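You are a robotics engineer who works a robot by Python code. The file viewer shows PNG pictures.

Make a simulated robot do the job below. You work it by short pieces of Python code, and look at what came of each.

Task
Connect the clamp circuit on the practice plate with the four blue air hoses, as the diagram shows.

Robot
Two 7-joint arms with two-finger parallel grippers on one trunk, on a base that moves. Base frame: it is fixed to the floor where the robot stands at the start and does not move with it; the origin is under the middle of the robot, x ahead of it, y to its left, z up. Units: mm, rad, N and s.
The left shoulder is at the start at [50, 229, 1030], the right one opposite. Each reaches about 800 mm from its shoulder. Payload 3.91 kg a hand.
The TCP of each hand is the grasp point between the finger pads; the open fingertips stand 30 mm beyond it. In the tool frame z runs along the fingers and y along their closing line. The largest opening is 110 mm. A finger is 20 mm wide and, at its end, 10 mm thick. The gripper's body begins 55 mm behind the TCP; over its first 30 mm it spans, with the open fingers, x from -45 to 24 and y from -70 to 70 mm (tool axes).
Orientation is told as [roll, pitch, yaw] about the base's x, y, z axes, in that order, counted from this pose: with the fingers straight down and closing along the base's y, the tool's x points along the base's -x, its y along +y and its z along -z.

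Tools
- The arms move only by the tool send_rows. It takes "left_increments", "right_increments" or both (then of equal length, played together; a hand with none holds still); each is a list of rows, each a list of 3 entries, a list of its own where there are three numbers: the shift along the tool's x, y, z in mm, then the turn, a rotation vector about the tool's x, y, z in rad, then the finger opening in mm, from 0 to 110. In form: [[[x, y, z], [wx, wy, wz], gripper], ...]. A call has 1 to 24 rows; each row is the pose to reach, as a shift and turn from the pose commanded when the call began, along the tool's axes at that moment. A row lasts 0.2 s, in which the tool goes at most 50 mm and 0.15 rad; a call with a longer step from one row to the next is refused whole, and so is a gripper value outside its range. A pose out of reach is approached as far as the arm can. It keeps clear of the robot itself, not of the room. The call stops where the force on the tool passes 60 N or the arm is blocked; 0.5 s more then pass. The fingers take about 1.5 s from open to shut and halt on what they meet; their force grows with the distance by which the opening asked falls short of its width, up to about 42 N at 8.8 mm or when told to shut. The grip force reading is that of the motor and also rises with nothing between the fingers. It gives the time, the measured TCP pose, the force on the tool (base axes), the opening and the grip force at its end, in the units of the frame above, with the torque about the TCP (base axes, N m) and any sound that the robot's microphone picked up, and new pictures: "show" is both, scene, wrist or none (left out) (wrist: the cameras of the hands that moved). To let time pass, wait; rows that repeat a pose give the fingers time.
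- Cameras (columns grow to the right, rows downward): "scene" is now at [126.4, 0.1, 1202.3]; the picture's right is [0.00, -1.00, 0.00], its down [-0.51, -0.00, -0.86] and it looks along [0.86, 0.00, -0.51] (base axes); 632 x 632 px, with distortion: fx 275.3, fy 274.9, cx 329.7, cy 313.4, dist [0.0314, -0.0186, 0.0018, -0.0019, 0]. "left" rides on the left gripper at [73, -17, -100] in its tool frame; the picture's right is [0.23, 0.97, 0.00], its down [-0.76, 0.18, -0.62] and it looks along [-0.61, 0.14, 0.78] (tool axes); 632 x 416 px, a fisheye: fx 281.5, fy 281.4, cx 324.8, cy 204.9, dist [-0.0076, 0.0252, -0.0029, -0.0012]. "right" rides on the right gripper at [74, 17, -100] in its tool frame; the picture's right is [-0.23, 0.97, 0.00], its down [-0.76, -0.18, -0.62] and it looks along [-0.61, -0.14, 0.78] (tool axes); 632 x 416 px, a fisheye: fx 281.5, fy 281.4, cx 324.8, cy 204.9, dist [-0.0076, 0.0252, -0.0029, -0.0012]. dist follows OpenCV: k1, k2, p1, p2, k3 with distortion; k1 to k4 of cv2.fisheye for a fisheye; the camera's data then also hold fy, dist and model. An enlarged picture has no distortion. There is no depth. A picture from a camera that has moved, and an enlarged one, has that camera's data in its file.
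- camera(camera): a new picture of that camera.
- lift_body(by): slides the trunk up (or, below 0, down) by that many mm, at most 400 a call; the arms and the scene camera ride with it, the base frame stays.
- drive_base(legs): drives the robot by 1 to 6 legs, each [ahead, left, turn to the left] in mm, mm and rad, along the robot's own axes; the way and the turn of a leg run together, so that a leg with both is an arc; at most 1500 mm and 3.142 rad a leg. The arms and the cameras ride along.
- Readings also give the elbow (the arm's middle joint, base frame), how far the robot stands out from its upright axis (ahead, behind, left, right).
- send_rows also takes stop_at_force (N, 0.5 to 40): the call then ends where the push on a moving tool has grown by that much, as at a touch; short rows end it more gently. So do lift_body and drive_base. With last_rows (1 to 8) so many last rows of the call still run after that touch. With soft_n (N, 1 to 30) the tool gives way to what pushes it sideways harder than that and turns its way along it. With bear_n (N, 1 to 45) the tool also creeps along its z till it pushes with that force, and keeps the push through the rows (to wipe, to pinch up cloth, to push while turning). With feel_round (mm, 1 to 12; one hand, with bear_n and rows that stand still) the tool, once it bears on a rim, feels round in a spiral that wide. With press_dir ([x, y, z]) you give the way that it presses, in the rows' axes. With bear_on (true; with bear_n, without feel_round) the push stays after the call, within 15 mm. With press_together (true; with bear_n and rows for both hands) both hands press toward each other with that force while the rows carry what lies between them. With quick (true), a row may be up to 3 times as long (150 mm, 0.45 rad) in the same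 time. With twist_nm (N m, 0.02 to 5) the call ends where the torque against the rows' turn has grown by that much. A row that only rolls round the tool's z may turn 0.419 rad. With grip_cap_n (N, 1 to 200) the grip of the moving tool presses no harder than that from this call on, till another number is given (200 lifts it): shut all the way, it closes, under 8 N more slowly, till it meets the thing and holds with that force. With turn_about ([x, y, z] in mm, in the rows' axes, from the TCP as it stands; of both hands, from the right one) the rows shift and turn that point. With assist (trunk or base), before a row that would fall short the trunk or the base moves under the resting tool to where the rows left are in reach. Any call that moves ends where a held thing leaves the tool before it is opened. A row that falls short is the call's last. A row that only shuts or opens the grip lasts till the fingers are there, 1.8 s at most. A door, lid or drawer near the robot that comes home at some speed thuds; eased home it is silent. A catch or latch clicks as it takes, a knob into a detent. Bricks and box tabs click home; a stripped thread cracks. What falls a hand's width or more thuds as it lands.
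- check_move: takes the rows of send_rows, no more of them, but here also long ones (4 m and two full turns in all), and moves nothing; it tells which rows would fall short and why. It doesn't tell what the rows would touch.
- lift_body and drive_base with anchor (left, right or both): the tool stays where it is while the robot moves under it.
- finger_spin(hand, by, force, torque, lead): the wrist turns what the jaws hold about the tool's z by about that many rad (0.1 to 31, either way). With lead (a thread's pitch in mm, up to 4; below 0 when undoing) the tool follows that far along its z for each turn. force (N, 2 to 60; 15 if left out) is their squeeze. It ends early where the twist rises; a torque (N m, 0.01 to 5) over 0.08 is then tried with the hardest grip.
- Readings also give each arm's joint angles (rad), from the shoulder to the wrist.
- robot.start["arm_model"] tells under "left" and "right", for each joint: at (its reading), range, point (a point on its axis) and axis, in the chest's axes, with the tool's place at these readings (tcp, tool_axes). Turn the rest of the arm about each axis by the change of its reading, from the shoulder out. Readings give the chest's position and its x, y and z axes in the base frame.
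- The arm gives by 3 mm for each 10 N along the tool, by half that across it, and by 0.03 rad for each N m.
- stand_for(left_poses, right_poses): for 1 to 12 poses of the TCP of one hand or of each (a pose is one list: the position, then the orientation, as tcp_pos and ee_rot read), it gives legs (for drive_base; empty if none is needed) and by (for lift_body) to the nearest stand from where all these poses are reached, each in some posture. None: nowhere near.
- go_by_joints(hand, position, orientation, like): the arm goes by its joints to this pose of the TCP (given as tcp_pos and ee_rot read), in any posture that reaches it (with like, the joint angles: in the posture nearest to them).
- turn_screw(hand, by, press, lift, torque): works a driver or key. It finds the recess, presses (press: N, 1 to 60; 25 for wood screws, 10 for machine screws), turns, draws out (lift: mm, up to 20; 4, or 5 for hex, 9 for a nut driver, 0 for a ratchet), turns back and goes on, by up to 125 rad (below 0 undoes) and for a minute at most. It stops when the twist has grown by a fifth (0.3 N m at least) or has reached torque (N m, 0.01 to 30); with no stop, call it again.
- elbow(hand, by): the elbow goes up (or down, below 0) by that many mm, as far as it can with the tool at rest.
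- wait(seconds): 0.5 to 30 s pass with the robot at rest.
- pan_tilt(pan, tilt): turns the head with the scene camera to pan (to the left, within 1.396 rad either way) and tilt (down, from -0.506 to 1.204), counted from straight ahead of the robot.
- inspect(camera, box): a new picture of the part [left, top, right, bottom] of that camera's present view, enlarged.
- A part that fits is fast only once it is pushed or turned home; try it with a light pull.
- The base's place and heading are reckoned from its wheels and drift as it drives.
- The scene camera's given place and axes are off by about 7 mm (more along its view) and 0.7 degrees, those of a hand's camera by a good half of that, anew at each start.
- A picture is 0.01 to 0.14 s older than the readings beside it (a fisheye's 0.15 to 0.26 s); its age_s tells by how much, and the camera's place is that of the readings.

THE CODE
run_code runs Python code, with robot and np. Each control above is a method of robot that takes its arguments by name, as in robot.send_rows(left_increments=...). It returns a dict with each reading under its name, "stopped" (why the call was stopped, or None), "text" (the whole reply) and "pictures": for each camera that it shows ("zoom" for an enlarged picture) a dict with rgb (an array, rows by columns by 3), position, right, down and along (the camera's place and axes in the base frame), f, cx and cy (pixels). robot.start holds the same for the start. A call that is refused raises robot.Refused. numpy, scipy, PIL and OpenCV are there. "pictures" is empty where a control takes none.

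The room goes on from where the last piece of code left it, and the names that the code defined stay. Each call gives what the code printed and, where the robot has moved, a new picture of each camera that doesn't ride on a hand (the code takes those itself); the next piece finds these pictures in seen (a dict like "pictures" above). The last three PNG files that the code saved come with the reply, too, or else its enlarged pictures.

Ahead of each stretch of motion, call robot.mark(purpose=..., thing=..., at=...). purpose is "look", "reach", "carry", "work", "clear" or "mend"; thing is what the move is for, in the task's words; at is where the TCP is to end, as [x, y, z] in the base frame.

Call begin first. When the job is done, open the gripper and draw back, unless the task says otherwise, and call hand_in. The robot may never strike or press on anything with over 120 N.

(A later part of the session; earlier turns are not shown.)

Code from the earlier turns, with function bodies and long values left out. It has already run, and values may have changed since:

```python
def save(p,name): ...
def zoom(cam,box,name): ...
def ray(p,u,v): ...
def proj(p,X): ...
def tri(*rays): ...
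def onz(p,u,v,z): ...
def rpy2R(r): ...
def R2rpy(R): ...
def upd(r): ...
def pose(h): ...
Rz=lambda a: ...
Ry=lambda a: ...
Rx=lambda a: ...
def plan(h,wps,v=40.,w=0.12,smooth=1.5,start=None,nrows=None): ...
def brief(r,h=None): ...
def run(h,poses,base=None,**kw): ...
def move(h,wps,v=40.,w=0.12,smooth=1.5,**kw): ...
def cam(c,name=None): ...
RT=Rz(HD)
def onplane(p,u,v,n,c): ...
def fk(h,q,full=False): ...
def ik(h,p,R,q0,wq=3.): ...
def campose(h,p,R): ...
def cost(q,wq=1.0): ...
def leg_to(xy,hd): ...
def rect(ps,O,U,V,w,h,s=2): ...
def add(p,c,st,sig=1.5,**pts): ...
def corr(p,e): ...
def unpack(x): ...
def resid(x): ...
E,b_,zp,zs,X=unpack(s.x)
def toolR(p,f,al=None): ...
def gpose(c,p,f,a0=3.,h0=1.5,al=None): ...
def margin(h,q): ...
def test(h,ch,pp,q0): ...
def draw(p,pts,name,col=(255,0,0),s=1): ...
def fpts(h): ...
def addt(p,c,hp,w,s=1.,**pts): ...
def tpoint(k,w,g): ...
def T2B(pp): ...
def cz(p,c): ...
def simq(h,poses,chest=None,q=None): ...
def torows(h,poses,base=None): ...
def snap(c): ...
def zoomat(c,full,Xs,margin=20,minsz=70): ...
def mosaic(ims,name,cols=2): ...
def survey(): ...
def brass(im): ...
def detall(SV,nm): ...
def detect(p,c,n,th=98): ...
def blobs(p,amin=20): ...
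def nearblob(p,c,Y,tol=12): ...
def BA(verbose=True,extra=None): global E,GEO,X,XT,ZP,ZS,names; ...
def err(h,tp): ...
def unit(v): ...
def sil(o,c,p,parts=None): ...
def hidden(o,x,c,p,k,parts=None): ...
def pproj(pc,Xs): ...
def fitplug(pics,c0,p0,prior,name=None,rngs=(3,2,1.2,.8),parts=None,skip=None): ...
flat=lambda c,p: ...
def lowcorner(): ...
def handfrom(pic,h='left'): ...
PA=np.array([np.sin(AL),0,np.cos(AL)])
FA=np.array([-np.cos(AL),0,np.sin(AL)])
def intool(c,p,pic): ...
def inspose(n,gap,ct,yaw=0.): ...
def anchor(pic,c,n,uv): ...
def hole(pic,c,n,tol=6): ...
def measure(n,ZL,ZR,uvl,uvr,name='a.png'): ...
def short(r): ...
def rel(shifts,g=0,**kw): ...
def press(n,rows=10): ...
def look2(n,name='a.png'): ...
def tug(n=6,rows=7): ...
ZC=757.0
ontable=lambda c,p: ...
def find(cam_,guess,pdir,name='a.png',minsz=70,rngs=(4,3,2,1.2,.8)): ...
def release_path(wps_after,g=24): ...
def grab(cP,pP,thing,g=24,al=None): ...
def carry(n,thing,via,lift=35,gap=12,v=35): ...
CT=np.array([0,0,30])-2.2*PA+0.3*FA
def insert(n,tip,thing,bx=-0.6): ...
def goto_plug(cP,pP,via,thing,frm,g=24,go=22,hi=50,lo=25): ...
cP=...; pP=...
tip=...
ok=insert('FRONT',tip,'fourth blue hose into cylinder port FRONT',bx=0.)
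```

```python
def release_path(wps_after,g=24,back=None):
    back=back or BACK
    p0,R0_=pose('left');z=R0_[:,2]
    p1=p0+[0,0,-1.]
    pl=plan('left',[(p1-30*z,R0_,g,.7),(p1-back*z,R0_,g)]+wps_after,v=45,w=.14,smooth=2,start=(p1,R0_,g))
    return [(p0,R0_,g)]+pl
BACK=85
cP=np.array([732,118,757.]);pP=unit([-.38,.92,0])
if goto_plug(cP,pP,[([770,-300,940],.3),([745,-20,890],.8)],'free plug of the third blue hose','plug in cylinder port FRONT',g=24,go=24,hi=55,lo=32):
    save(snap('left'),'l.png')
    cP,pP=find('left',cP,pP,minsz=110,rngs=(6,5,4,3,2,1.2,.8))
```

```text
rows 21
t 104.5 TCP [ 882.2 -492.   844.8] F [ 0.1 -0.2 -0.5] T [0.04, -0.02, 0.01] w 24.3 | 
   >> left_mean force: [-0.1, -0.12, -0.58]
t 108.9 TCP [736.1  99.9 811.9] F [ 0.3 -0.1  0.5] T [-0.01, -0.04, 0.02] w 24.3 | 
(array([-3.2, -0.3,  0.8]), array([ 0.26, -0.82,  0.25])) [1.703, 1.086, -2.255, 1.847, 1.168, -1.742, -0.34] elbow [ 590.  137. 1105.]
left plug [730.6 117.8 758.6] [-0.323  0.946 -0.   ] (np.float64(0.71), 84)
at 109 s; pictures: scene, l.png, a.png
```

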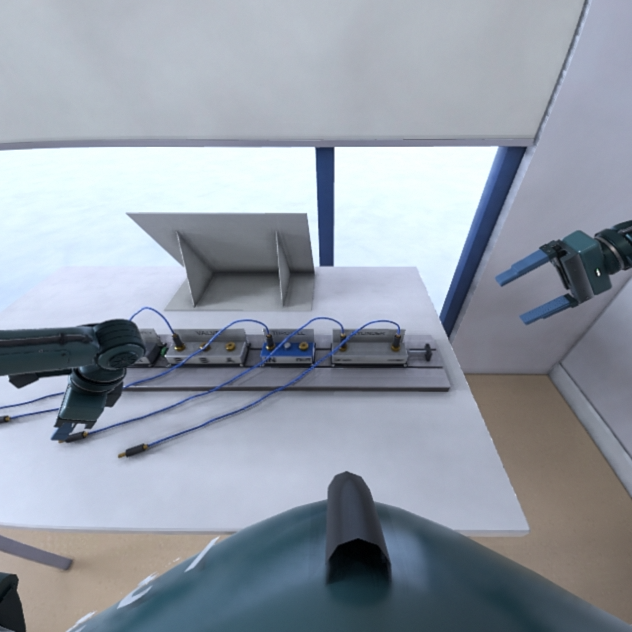

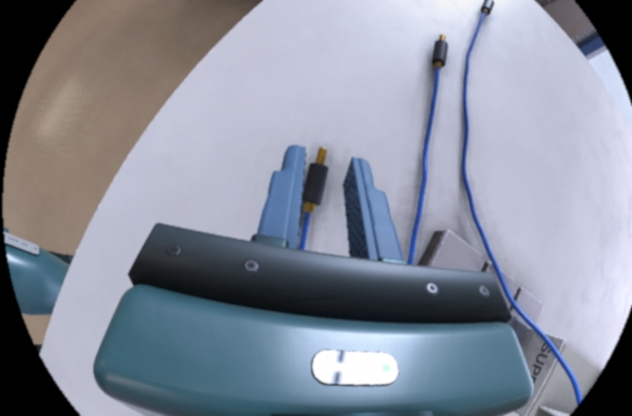

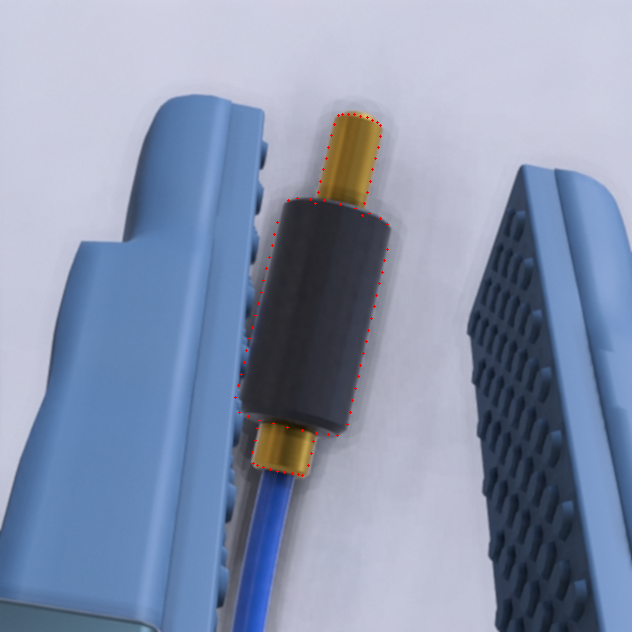

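```python
cP[2]=757.0
if grab(cP,pP,'free plug of the third blue hose',g=24):
    if carry('OUT','third blue hose to throttle port OUT',[([735,10,860],.28),([750,-160,895],.68),([805,-280,900],.95)],v=40):
        save(snap('left'),'l.png')
        ZL,ZR=look2('OUT');ul,ur=hole(ZL,'left','OUT'),hole(ZR,'right','OUT');print(ul,ur,proj(cz(ZR,'right'),X['OUT']))
```

```text
t 111.0 TCP [738.5  96.5 777.9] F [-0.1  1.   0.1] T [0.03, 0.0, -0.03] w 24.3 | 
t 111.5 TCP [738.5  96.5 777.9] F [ 0.7 -0.9  0. ] T [-0.01, -0.03, -0.03] w 12.1 | 
   >> left_mean force: [-0.17, 0.46, 0.07]
a0 0.2 h0 -1.4 y 1.0 tilt 0.1 yaw 0.2 (np.float64(0.84), 50)
rows 21
t 116.1 TCP [ 884.8 -292.1  871.3] F [ 0.3  0.4 -0.2] T [0.0, -0.03, 0.03] w 12.2 | 
(array([ 1.6, -0.7,  2.7]), array([-0.2 ,  0.19, -0.31])) [1.499, 0.496, -1.796, 1.983, 0.607, -1.372, 1.677]
[294.576 181.518] None [212.024 365.799]
at 116 s; pictures: scene, g.png, l.png, a.png
```

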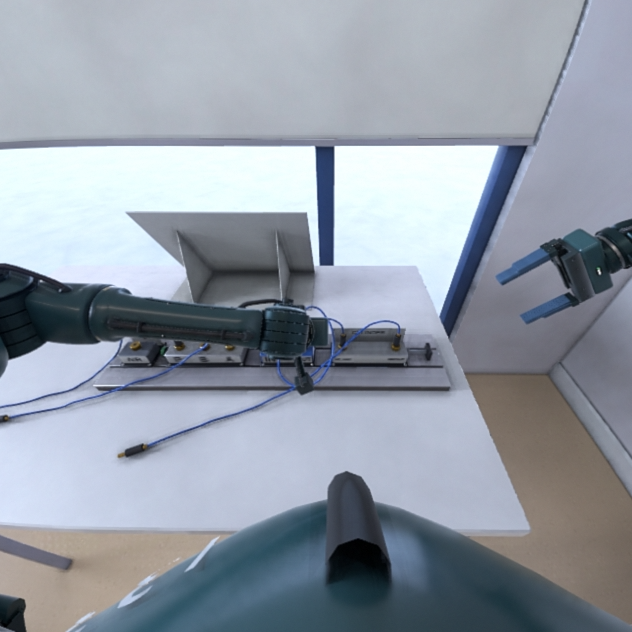

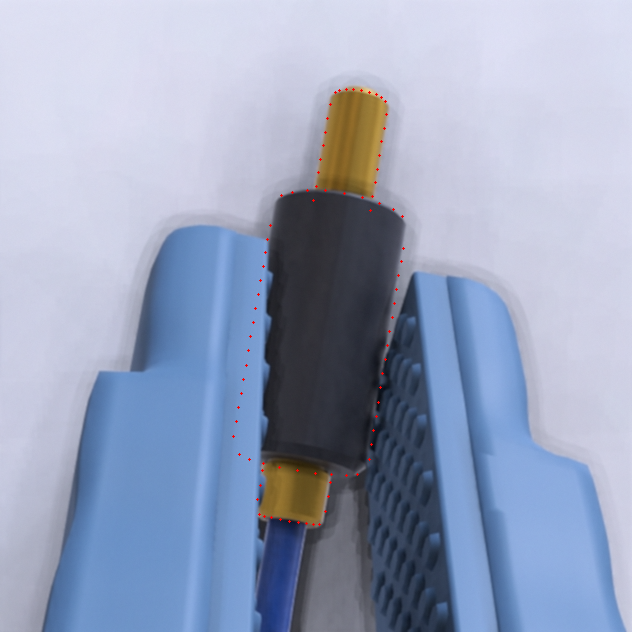

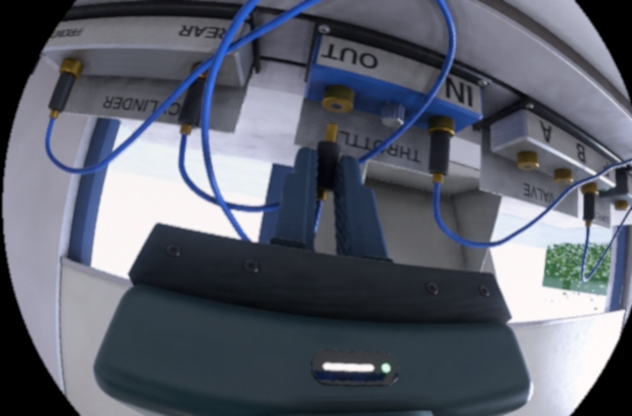

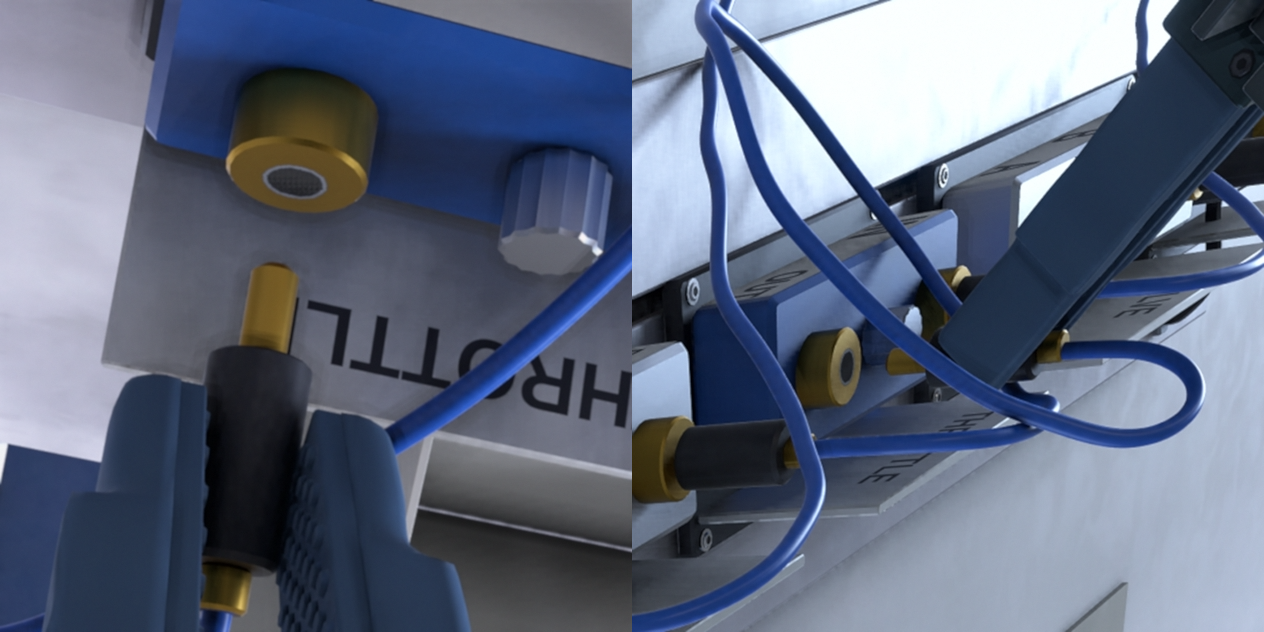

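```python
c,p,tip=measure('OUT',ZL,ZR,(295,181.7),(214.5,367))
```

```text
shifts [ 1.2 -1.3  2.1] [-0.4 -0.2 -0.6]
tip-hole [ 0.   -0.53 13.17] dir deg [-0.8  0.1] (np.float64(0.83), 83) a0 0.0 h0 -0.7 y 1.1 tilt 0.5 yaw 0.3
at 116 s; pictures: a.png
```

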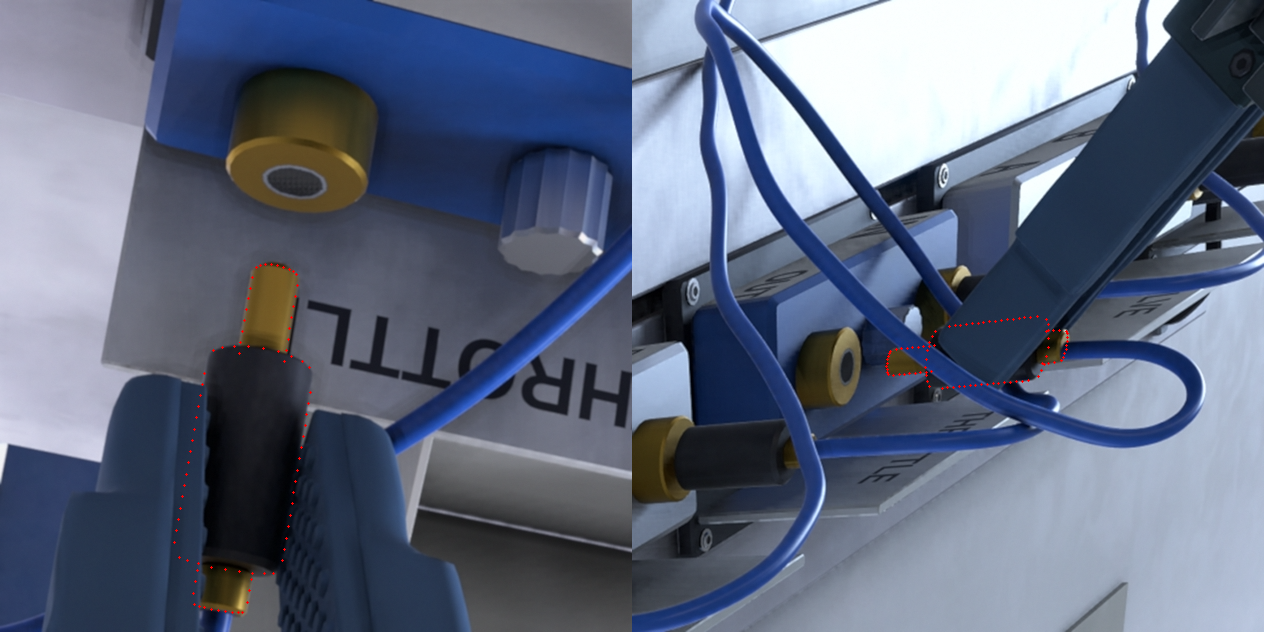

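```python
ok=insert('OUT',tip,'third blue hose into throttle port OUT',bx=-0.3);print(ok)
ZL,ZR=look2('OUT')
save(snap('left'),'l.png')
Sf=snap('scene');print(RT.T@onz(cz(Sf,'scene'),4,419,757))
SS=zoom('scene',[0,340,150,490],'s.png')
```

```text
t 118.2 TCP [ 882.6 -289.9  851.5] F [-1.1 -1.   6.4] T [-0.02, -0.13, -0.03] w 12.2 | 
depth 6.6
t 120.1 TCP [ 882.6 -291.7  845.1] F [-5.   3.6 27.9] T [0.29, -0.41, 0.08] w 12.2 | 
   >> left_mean force: [-4.24, 0.4, 21.12]
   >> heard: snap
t 121.7 TCP [ 884.6 -291.   848.1] F [-1.5 -2.9 -7.6] T [-0.18, 0.14, -0.04] w 12.2 | 
   >> left_mean force: [-0.79, -1.66, 0.11]
rise 3.0
True
[761.667 278.217 757.   ]
at 122 s; pictures: scene, a.png, l.png, s.png
```

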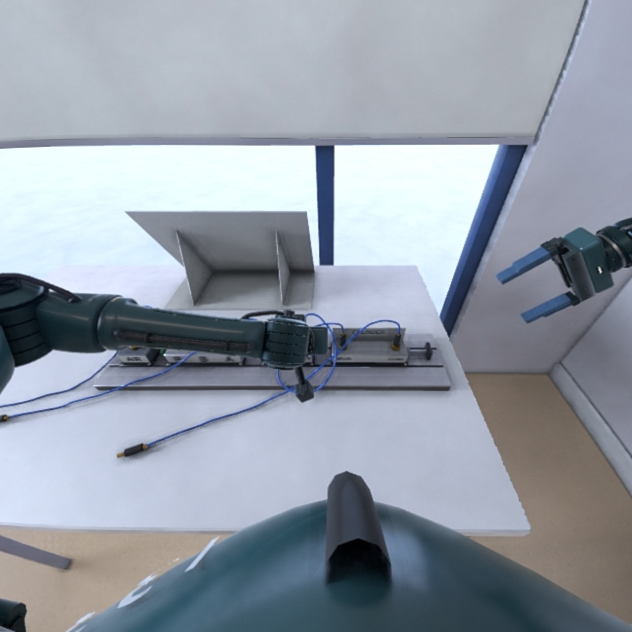

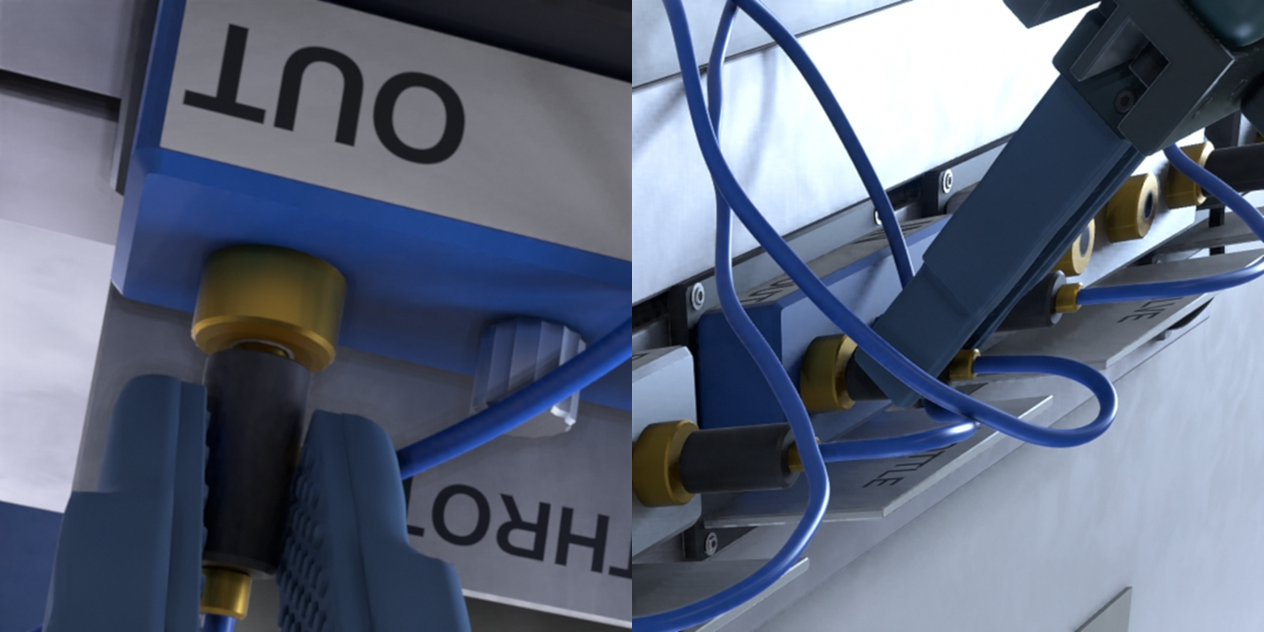

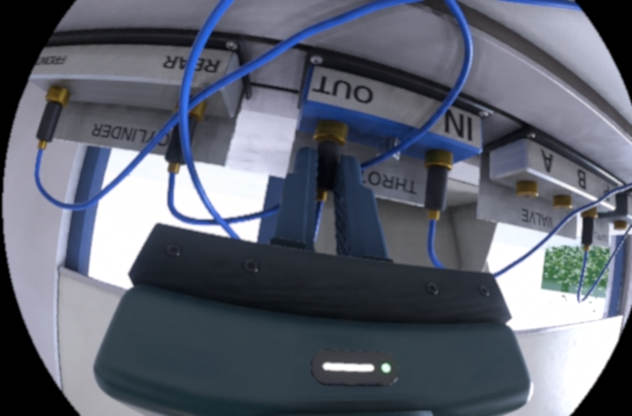

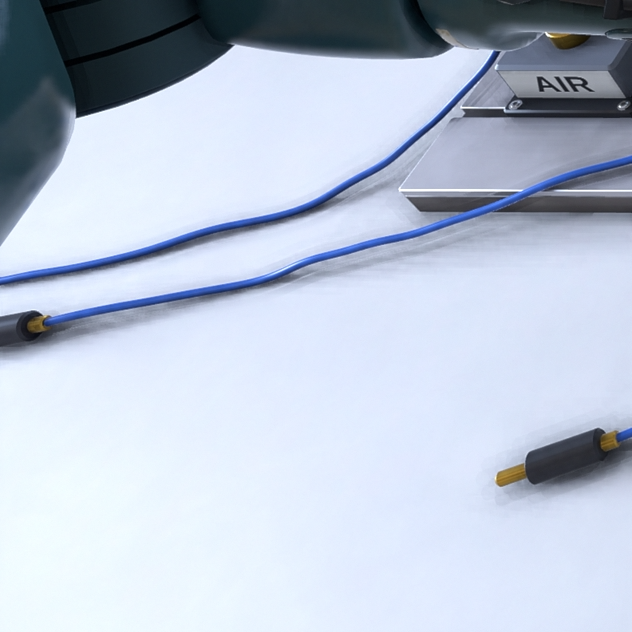

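```python
cP=np.array([761,282,757.]);pP=unit([-.15,.99,0])
if goto_plug(cP,pP,[([770,-140,945],.25),([760,140,890],.8)],'free plug of the second blue hose','plug in throttle port OUT',g=22,go=22,hi=55,lo=32):
    save(snap('left'),'l.png')
    cP,pP=find('left',cP,pP,minsz=110,rngs=(6,5,4,3,2,1.2,.8))
    save(zoomat('right',snap('right'),[X['FRONT']+[0,0,15],X['IN']+[0,0,15]],minsz=70),'b.png')
```

```text
rows 21
t 123.9 TCP [ 884.8 -291.1  848.4] F [ 0.  -0.3  0.1] T [0.02, 0.0, 0.01] w 22.1 | 
   >> left_mean force: [-0.14, -0.47, -0.67]
t 128.3 TCP [761.8 263.2 812.5] F [ 0.3 -0.2 -0.3] T [0.0, 0.01, 0.02] w 22.1 | 
(array([-2. ,  0.2,  1.4]), array([ 0.29, -0.53,  0.32])) [1.635, 1.344, -2.128, 1.573, 0.855, -1.461, -0.962] elbow [ 520.  170. 1090.]
left plug [761.8 278.5 757. ] [-0.231  0.973 -0.   ] (np.float64(0.6), 40)
at 128 s; pictures: scene, l.png, a.png, b.png
```

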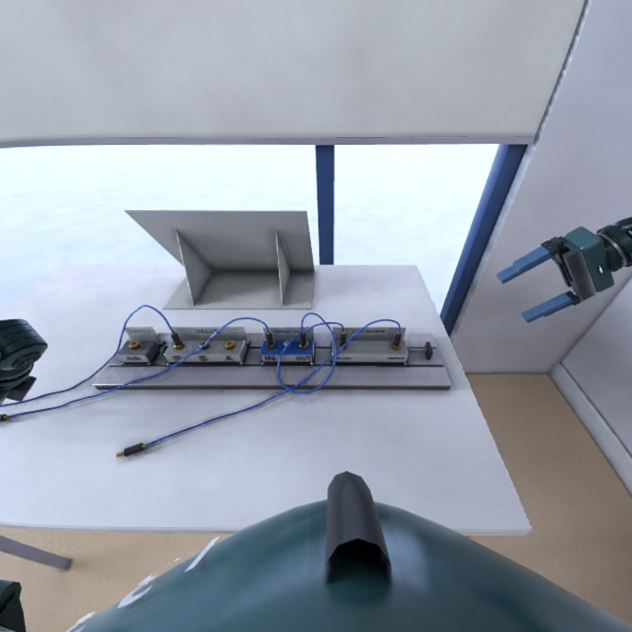

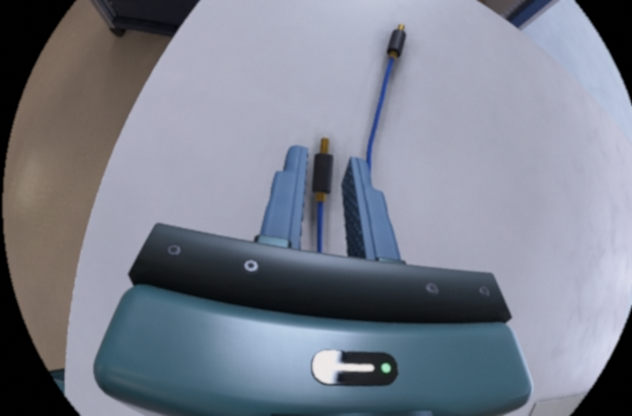

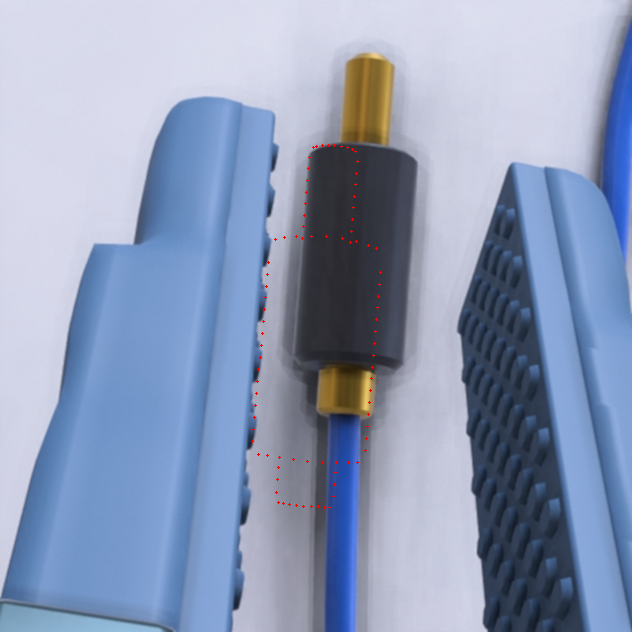

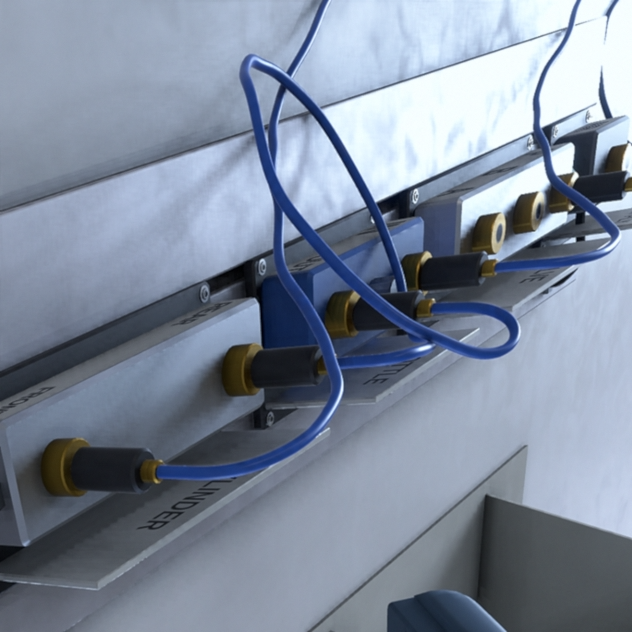

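```python
def find(cam_,guess,pdir,name='a.png',minsz=120):
    z=zoomat(cam_,snap(cam_),[RT@np.array(guess,float)],minsz=minsz);pc=cz(z,cam_)
    pts=[RT.T@onz(pc,*b[0],ZC) for b in blobs(z,60)];g=np.array(guess,float);d=unit(pdir)
    t=min(pts,key=lambda x:np.linalg.norm(x-g-19.3*d));k=min(pts,key=lambda x:np.linalg.norm(x-g+16*d))
    d=unit(t-k);g=t-19.6*d;print('len',np.linalg.norm(t-k).round(1),g.round(1),d.round(3))
    c,p,q=fitplug([(z,cam_)],RT@g,RT@d,ontable,name,rngs=(2,1.2,.8))
    print(cam_,'plug',(RT.T@c).round(1),(RT.T@p).round(3),q);return RT.T@c,RT.T@p
cP,pP=find('left',[763,288,757],[-.2,.98,0])
Lf=cz(snap('left'),'left')
print('hose1 near',[(RT.T@onz(Lf,*uv,752)).round(1) for uv in[(369,160),(373,130),(380,100)]],'L1',RT.T@onz(Lf,397,42,757),RT.T@onz(Lf,401,27,757),RT.T@onz(Lf,393,56,757))
```

```text
len 37.4 [762.4 292.4 757. ] [-0.239  0.971  0.   ]
left plug [762.7 291.2 756.8] [-0.237  0.971 -0.001] (np.float64(0.74), 87)
hose1 near [array([793.1, 315. , 752. ]), array([789.6, 339.8, 752. ]), array([788.3, 368.3, 752. ])] L1 [787.907 433.597 757.   ] [787.88  455.639 757.   ] [787.741 414.854 757.   ]
at 128 s; pictures: a.png
```

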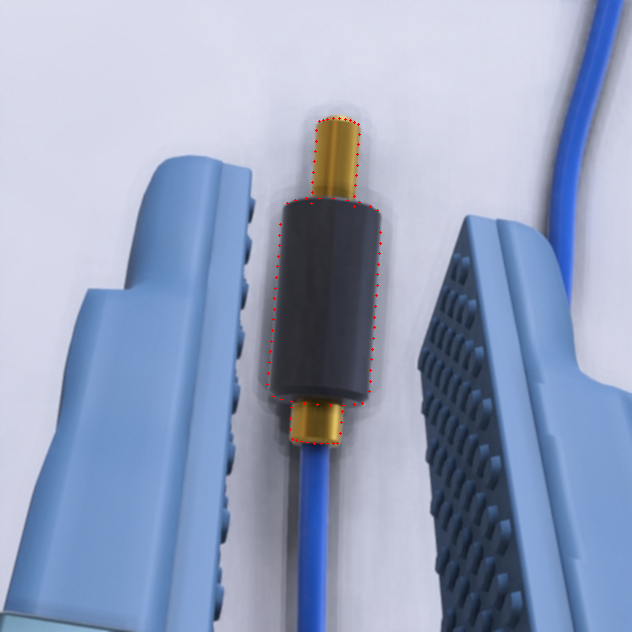

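```python
cP[2]=757.0
if grab(cP,pP,'free plug of the second blue hose',g=22):
    if carry('A','second blue hose to valve port A',[([750,180,860],.28),([755,0,895],.68),([805,-125,900],.95)],v=40):
        save(snap('left'),'l.png')
        ZL,ZR=look2('A');ul,ur=hole(ZL,'left','A'),hole(ZR,'right','A');print(ul,ur,proj(cz(ZR,'right'),X['A']))
```

```text
t 130.7 TCP [766.8 271.2 779.5] F [ 0.1 -0.2  0. ] T [-0.02, -0.02, 0.0] w 22.1 | 
t 131.5 TCP [766.7 271.2 779.5] F [-0.2 -0.5 -0.1] T [0.0, -0.02, -0.01] w 12.4 | 
   >> left_mean force: [-0.1, -0.02, 0.31]
a0 1.0 h0 2.1 y 1.1 tilt 0.0 yaw -0.0 (np.float64(0.83), 46)
rows 21
t 136.2 TCP [ 885.2 -128.5  866.7] F [0.4 0.6 0.6] T [0.01, -0.02, 0.0] w 12.4 | 
(array([ 1.9,  1.8, -1.9]), array([0.08, 0.25, 0.09])) [1.545, 1.014, -1.874, 2.126, 0.569, -1.08, 1.459]
[285.815 213.041] None [216.71  379.464]
at 136 s; pictures: scene, g.png, l.png, a.png
```

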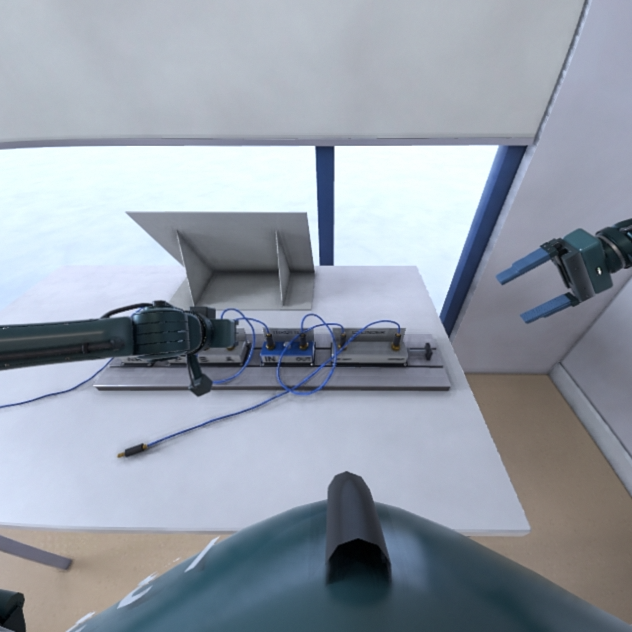

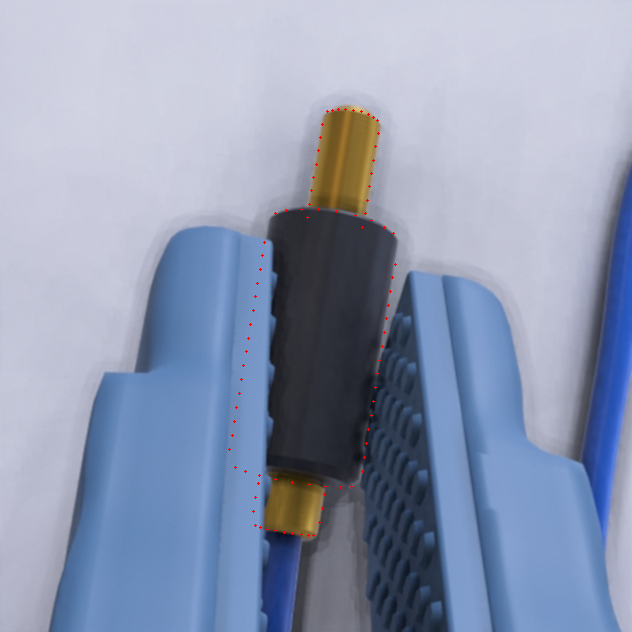

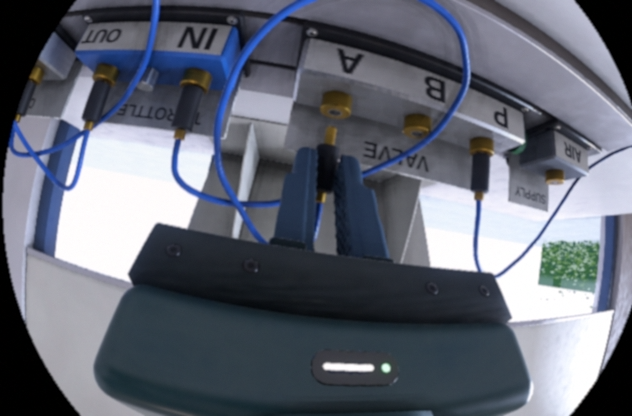

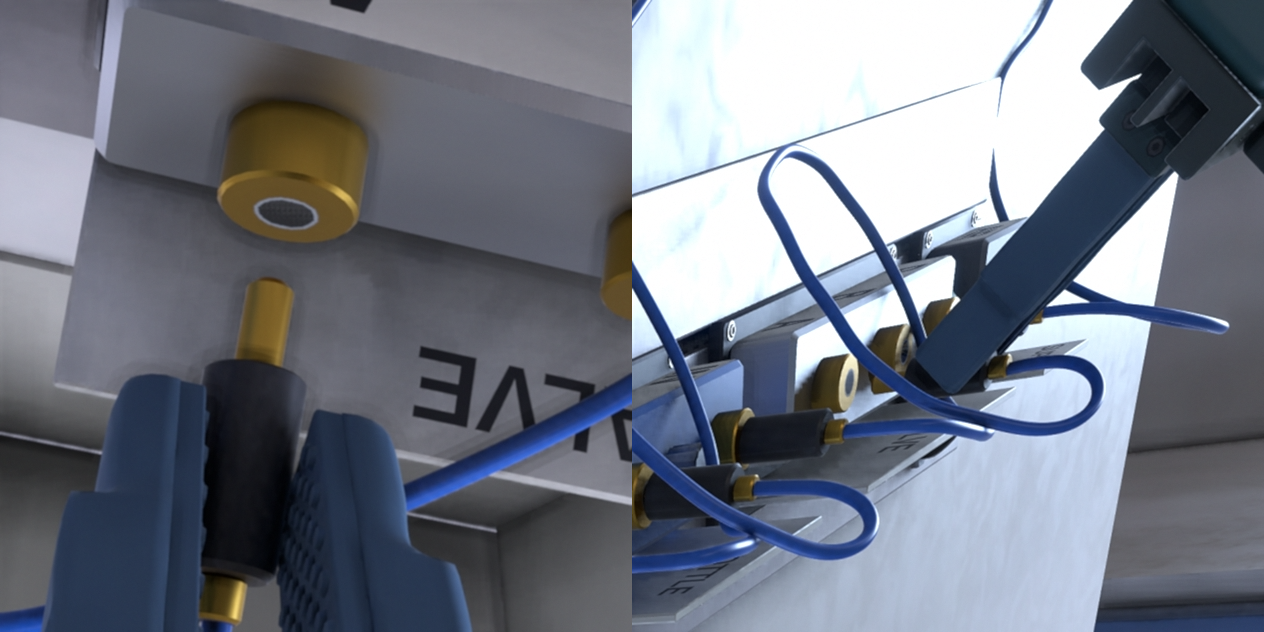

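```python
ZR=zoomat('right',snap('right'),[X['A']+[0,0,25]],minsz=45)
print(hole(ZR,'right','A'),proj(cz(ZR,'right'),X['A']))
save(ZR,'b.png')
```

```text
None [182.661 368.724]
at 136 s; pictures: b.png
```

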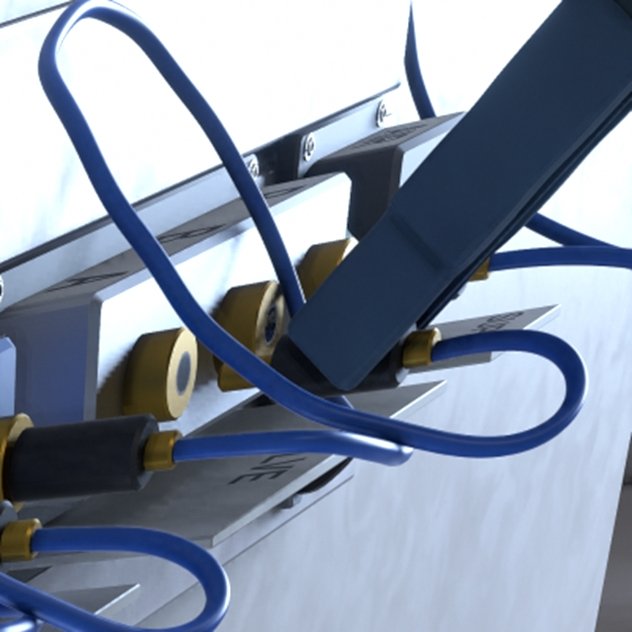

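```python
CT0=CT.copy();CT=np.array([0,0,30])-1.0*PA+1.5*FA;CT[1]=1.0
c,p,tip=measure('A',ZL,ZR,(286.3,213.3),(184,373))
CT=CT0
```

```text
shifts [ 0.8 -1.9  1.1] [-0.9  0.  -0.3]
tip-hole [ 1.94 -0.21  9.42] dir deg [-1.9  0.4] (np.float64(0.68), 78) a0 1.1 h0 1.3 y 0.9 tilt 1.6 yaw 0.3
at 136 s; pictures: a.png
```

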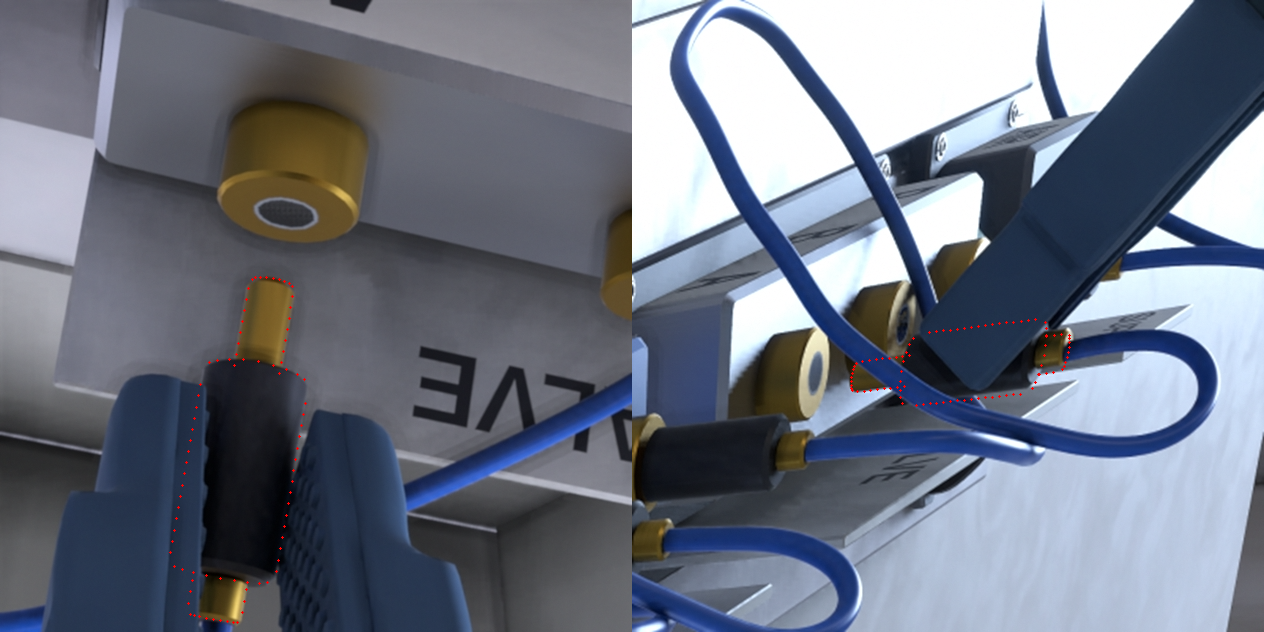

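```python
ok=insert('A',tip,'second blue hose into valve port A',bx=-0.3);print(ok)
ZL,ZR=look2('A')
save(snap('left'),'l.png')
```

```text
t 138.4 TCP [ 881.3 -130.1  854.4] F [-3.4 -0.1  4.1] T [0.03, 0.08, 0.02] w 12.1 | 
depth 2.9
False
at 138 s; pictures: scene, a.png, l.png
```

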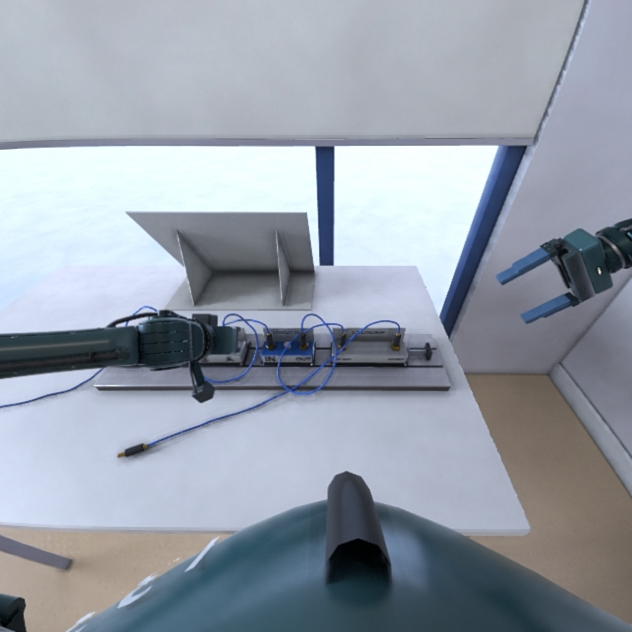

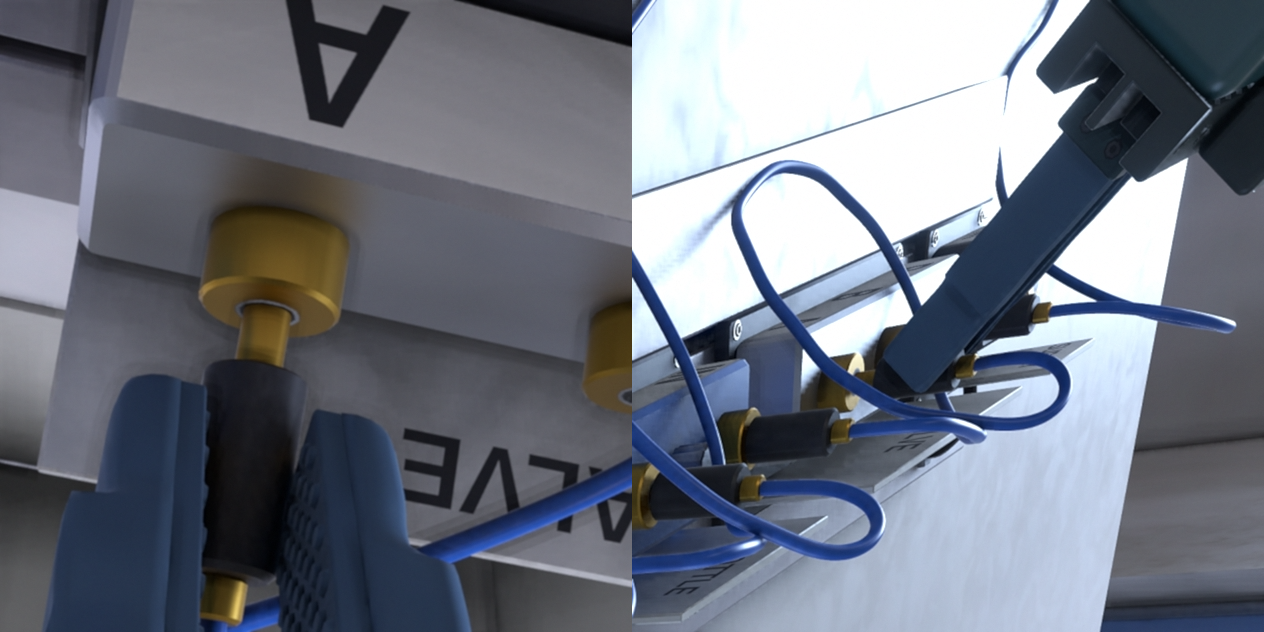

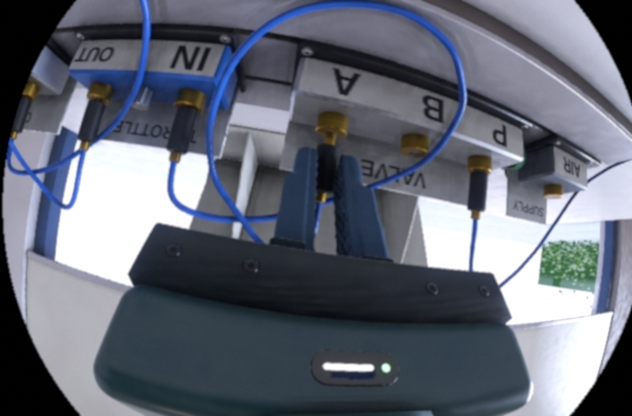

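```python
robot.mark(purpose='work',thing='second blue hose into valve port A',at=(pose('left')[0]-[0,0,9]).tolist())
r=press(28,10);zA=pose('left')[0][2]
if 'snap' in r['text']:
    r=tug();print('rise',round(pose('left')[0][2]-zA,1))
ZL,ZR=look2('A')
save(snap('left'),'l.png')
c4,p4=find('scene',[700,-5,757],[-.45,.89,0],'s.png',minsz=70)
```

```text
t 140.5 TCP [ 882.1 -131.5  844.4] F [-8.8  4.2 28. ] T [0.19, -0.41, 0.07] w 12.1 | 
   >> left_mean force: [-7.25, 1.01, 20.25]
   >> heard: snap
t 142.2 TCP [ 883.  -130.5  846.6] F [-4.5 -0.3 -6.7] T [-0.07, 0.23, 0.01] w 12.1 | 
   >> left_mean force: [-3.26, -0.71, -0.67]
rise 2.2
len 37.4 [704.8  -4.8 757. ] [-0.386  0.923  0.   ]
scene plug [705.5  -6.6 757. ] [-0.383  0.924 -0.001] (np.float64(0.86), 85)
at 142 s; pictures: scene, a.png, l.png, s.png
```

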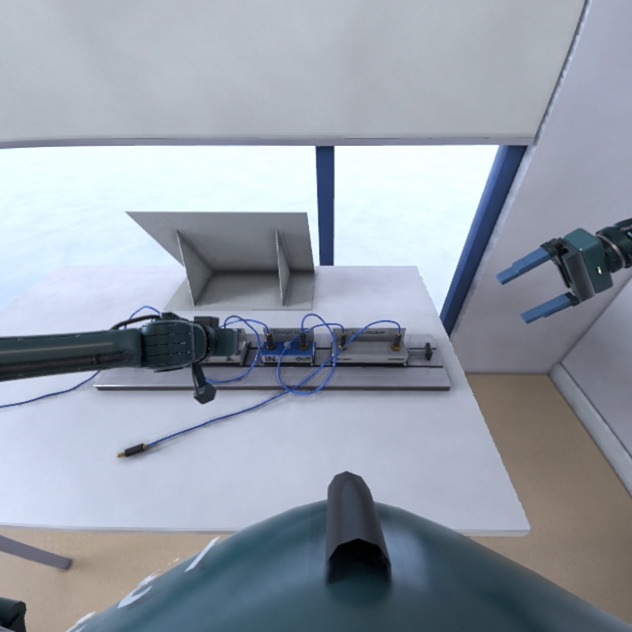

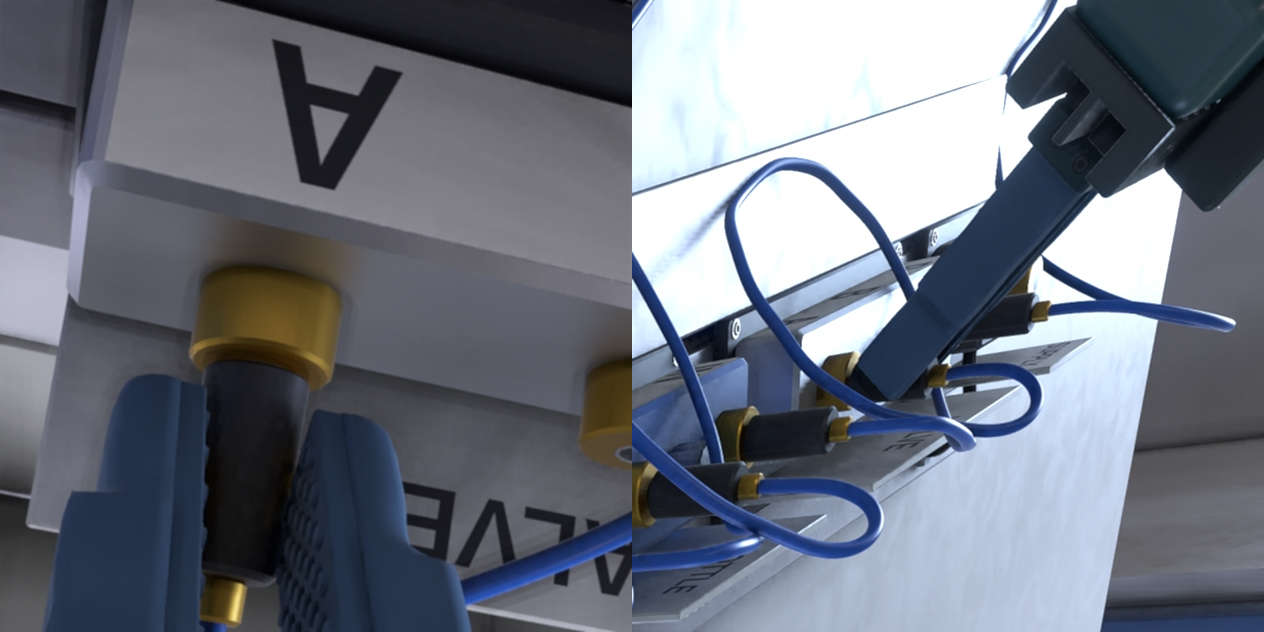

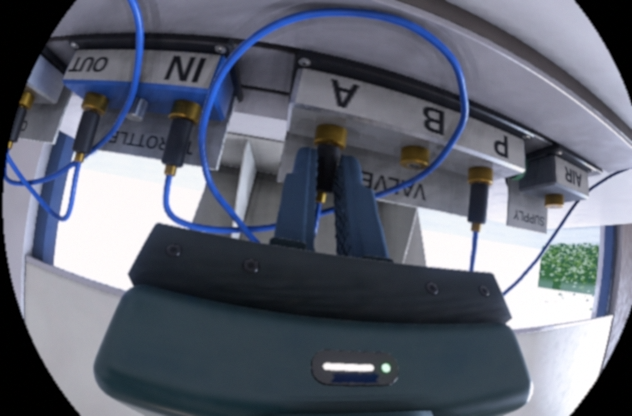

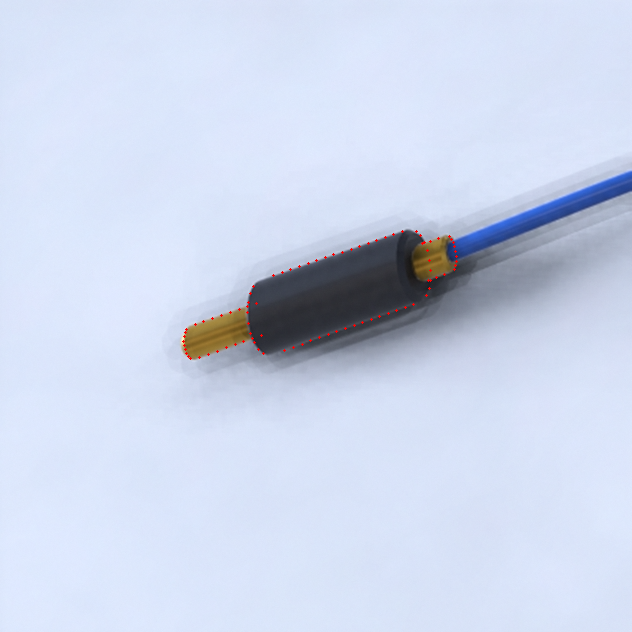

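```python
cP,pP=c4,p4
if goto_plug(cP,pP,[([760,-70,905],.45)],'free plug of the fourth blue hose','plug in valve port A',g=24,go=24,hi=55,lo=30):
    save(snap('left'),'l.png')
    cP,pP=find('left',cP,pP)
    Sf=snap('scene');SB=zoomat('scene',Sf,[X['B']+[0,0,15]],minsz=90);RB=zoomat('right',snap('right'),[X['B']+[0,0,15]],minsz=60);mosaic([SB,RB],'b.png')
```

```text
rows 20
t 143.8 TCP [ 883.4 -130.6  847.1] F [ 0.4 -0.1  0. ] T [-0.01, -0.02, 0.0] w 23.9 | 
   >> left_mean force: [-0.8, 0.09, -0.52]
t 148.0 TCP [714.3 -24.  809.4] F [ 0.3 -0.3 -0.4] T [-0.01, 0.02, 0.02] w 23.9 | 
(array([1.4, 0.3, 0.3]), array([ 0.06, -0.5 , -0.07])) [1.585, 0.841, -2.126, 1.991, 1.349, -1.859, 0.028] elbow [ 652.   90. 1091.]
len 37.2 [705.8  -3.1 757. ] [-0.384  0.924  0.   ]
left plug [706.1  -4.2 757. ] [-0.38   0.925  0.   ] (np.float64(0.74), 84)
at 148 s; pictures: scene, l.png, a.png, b.png
```

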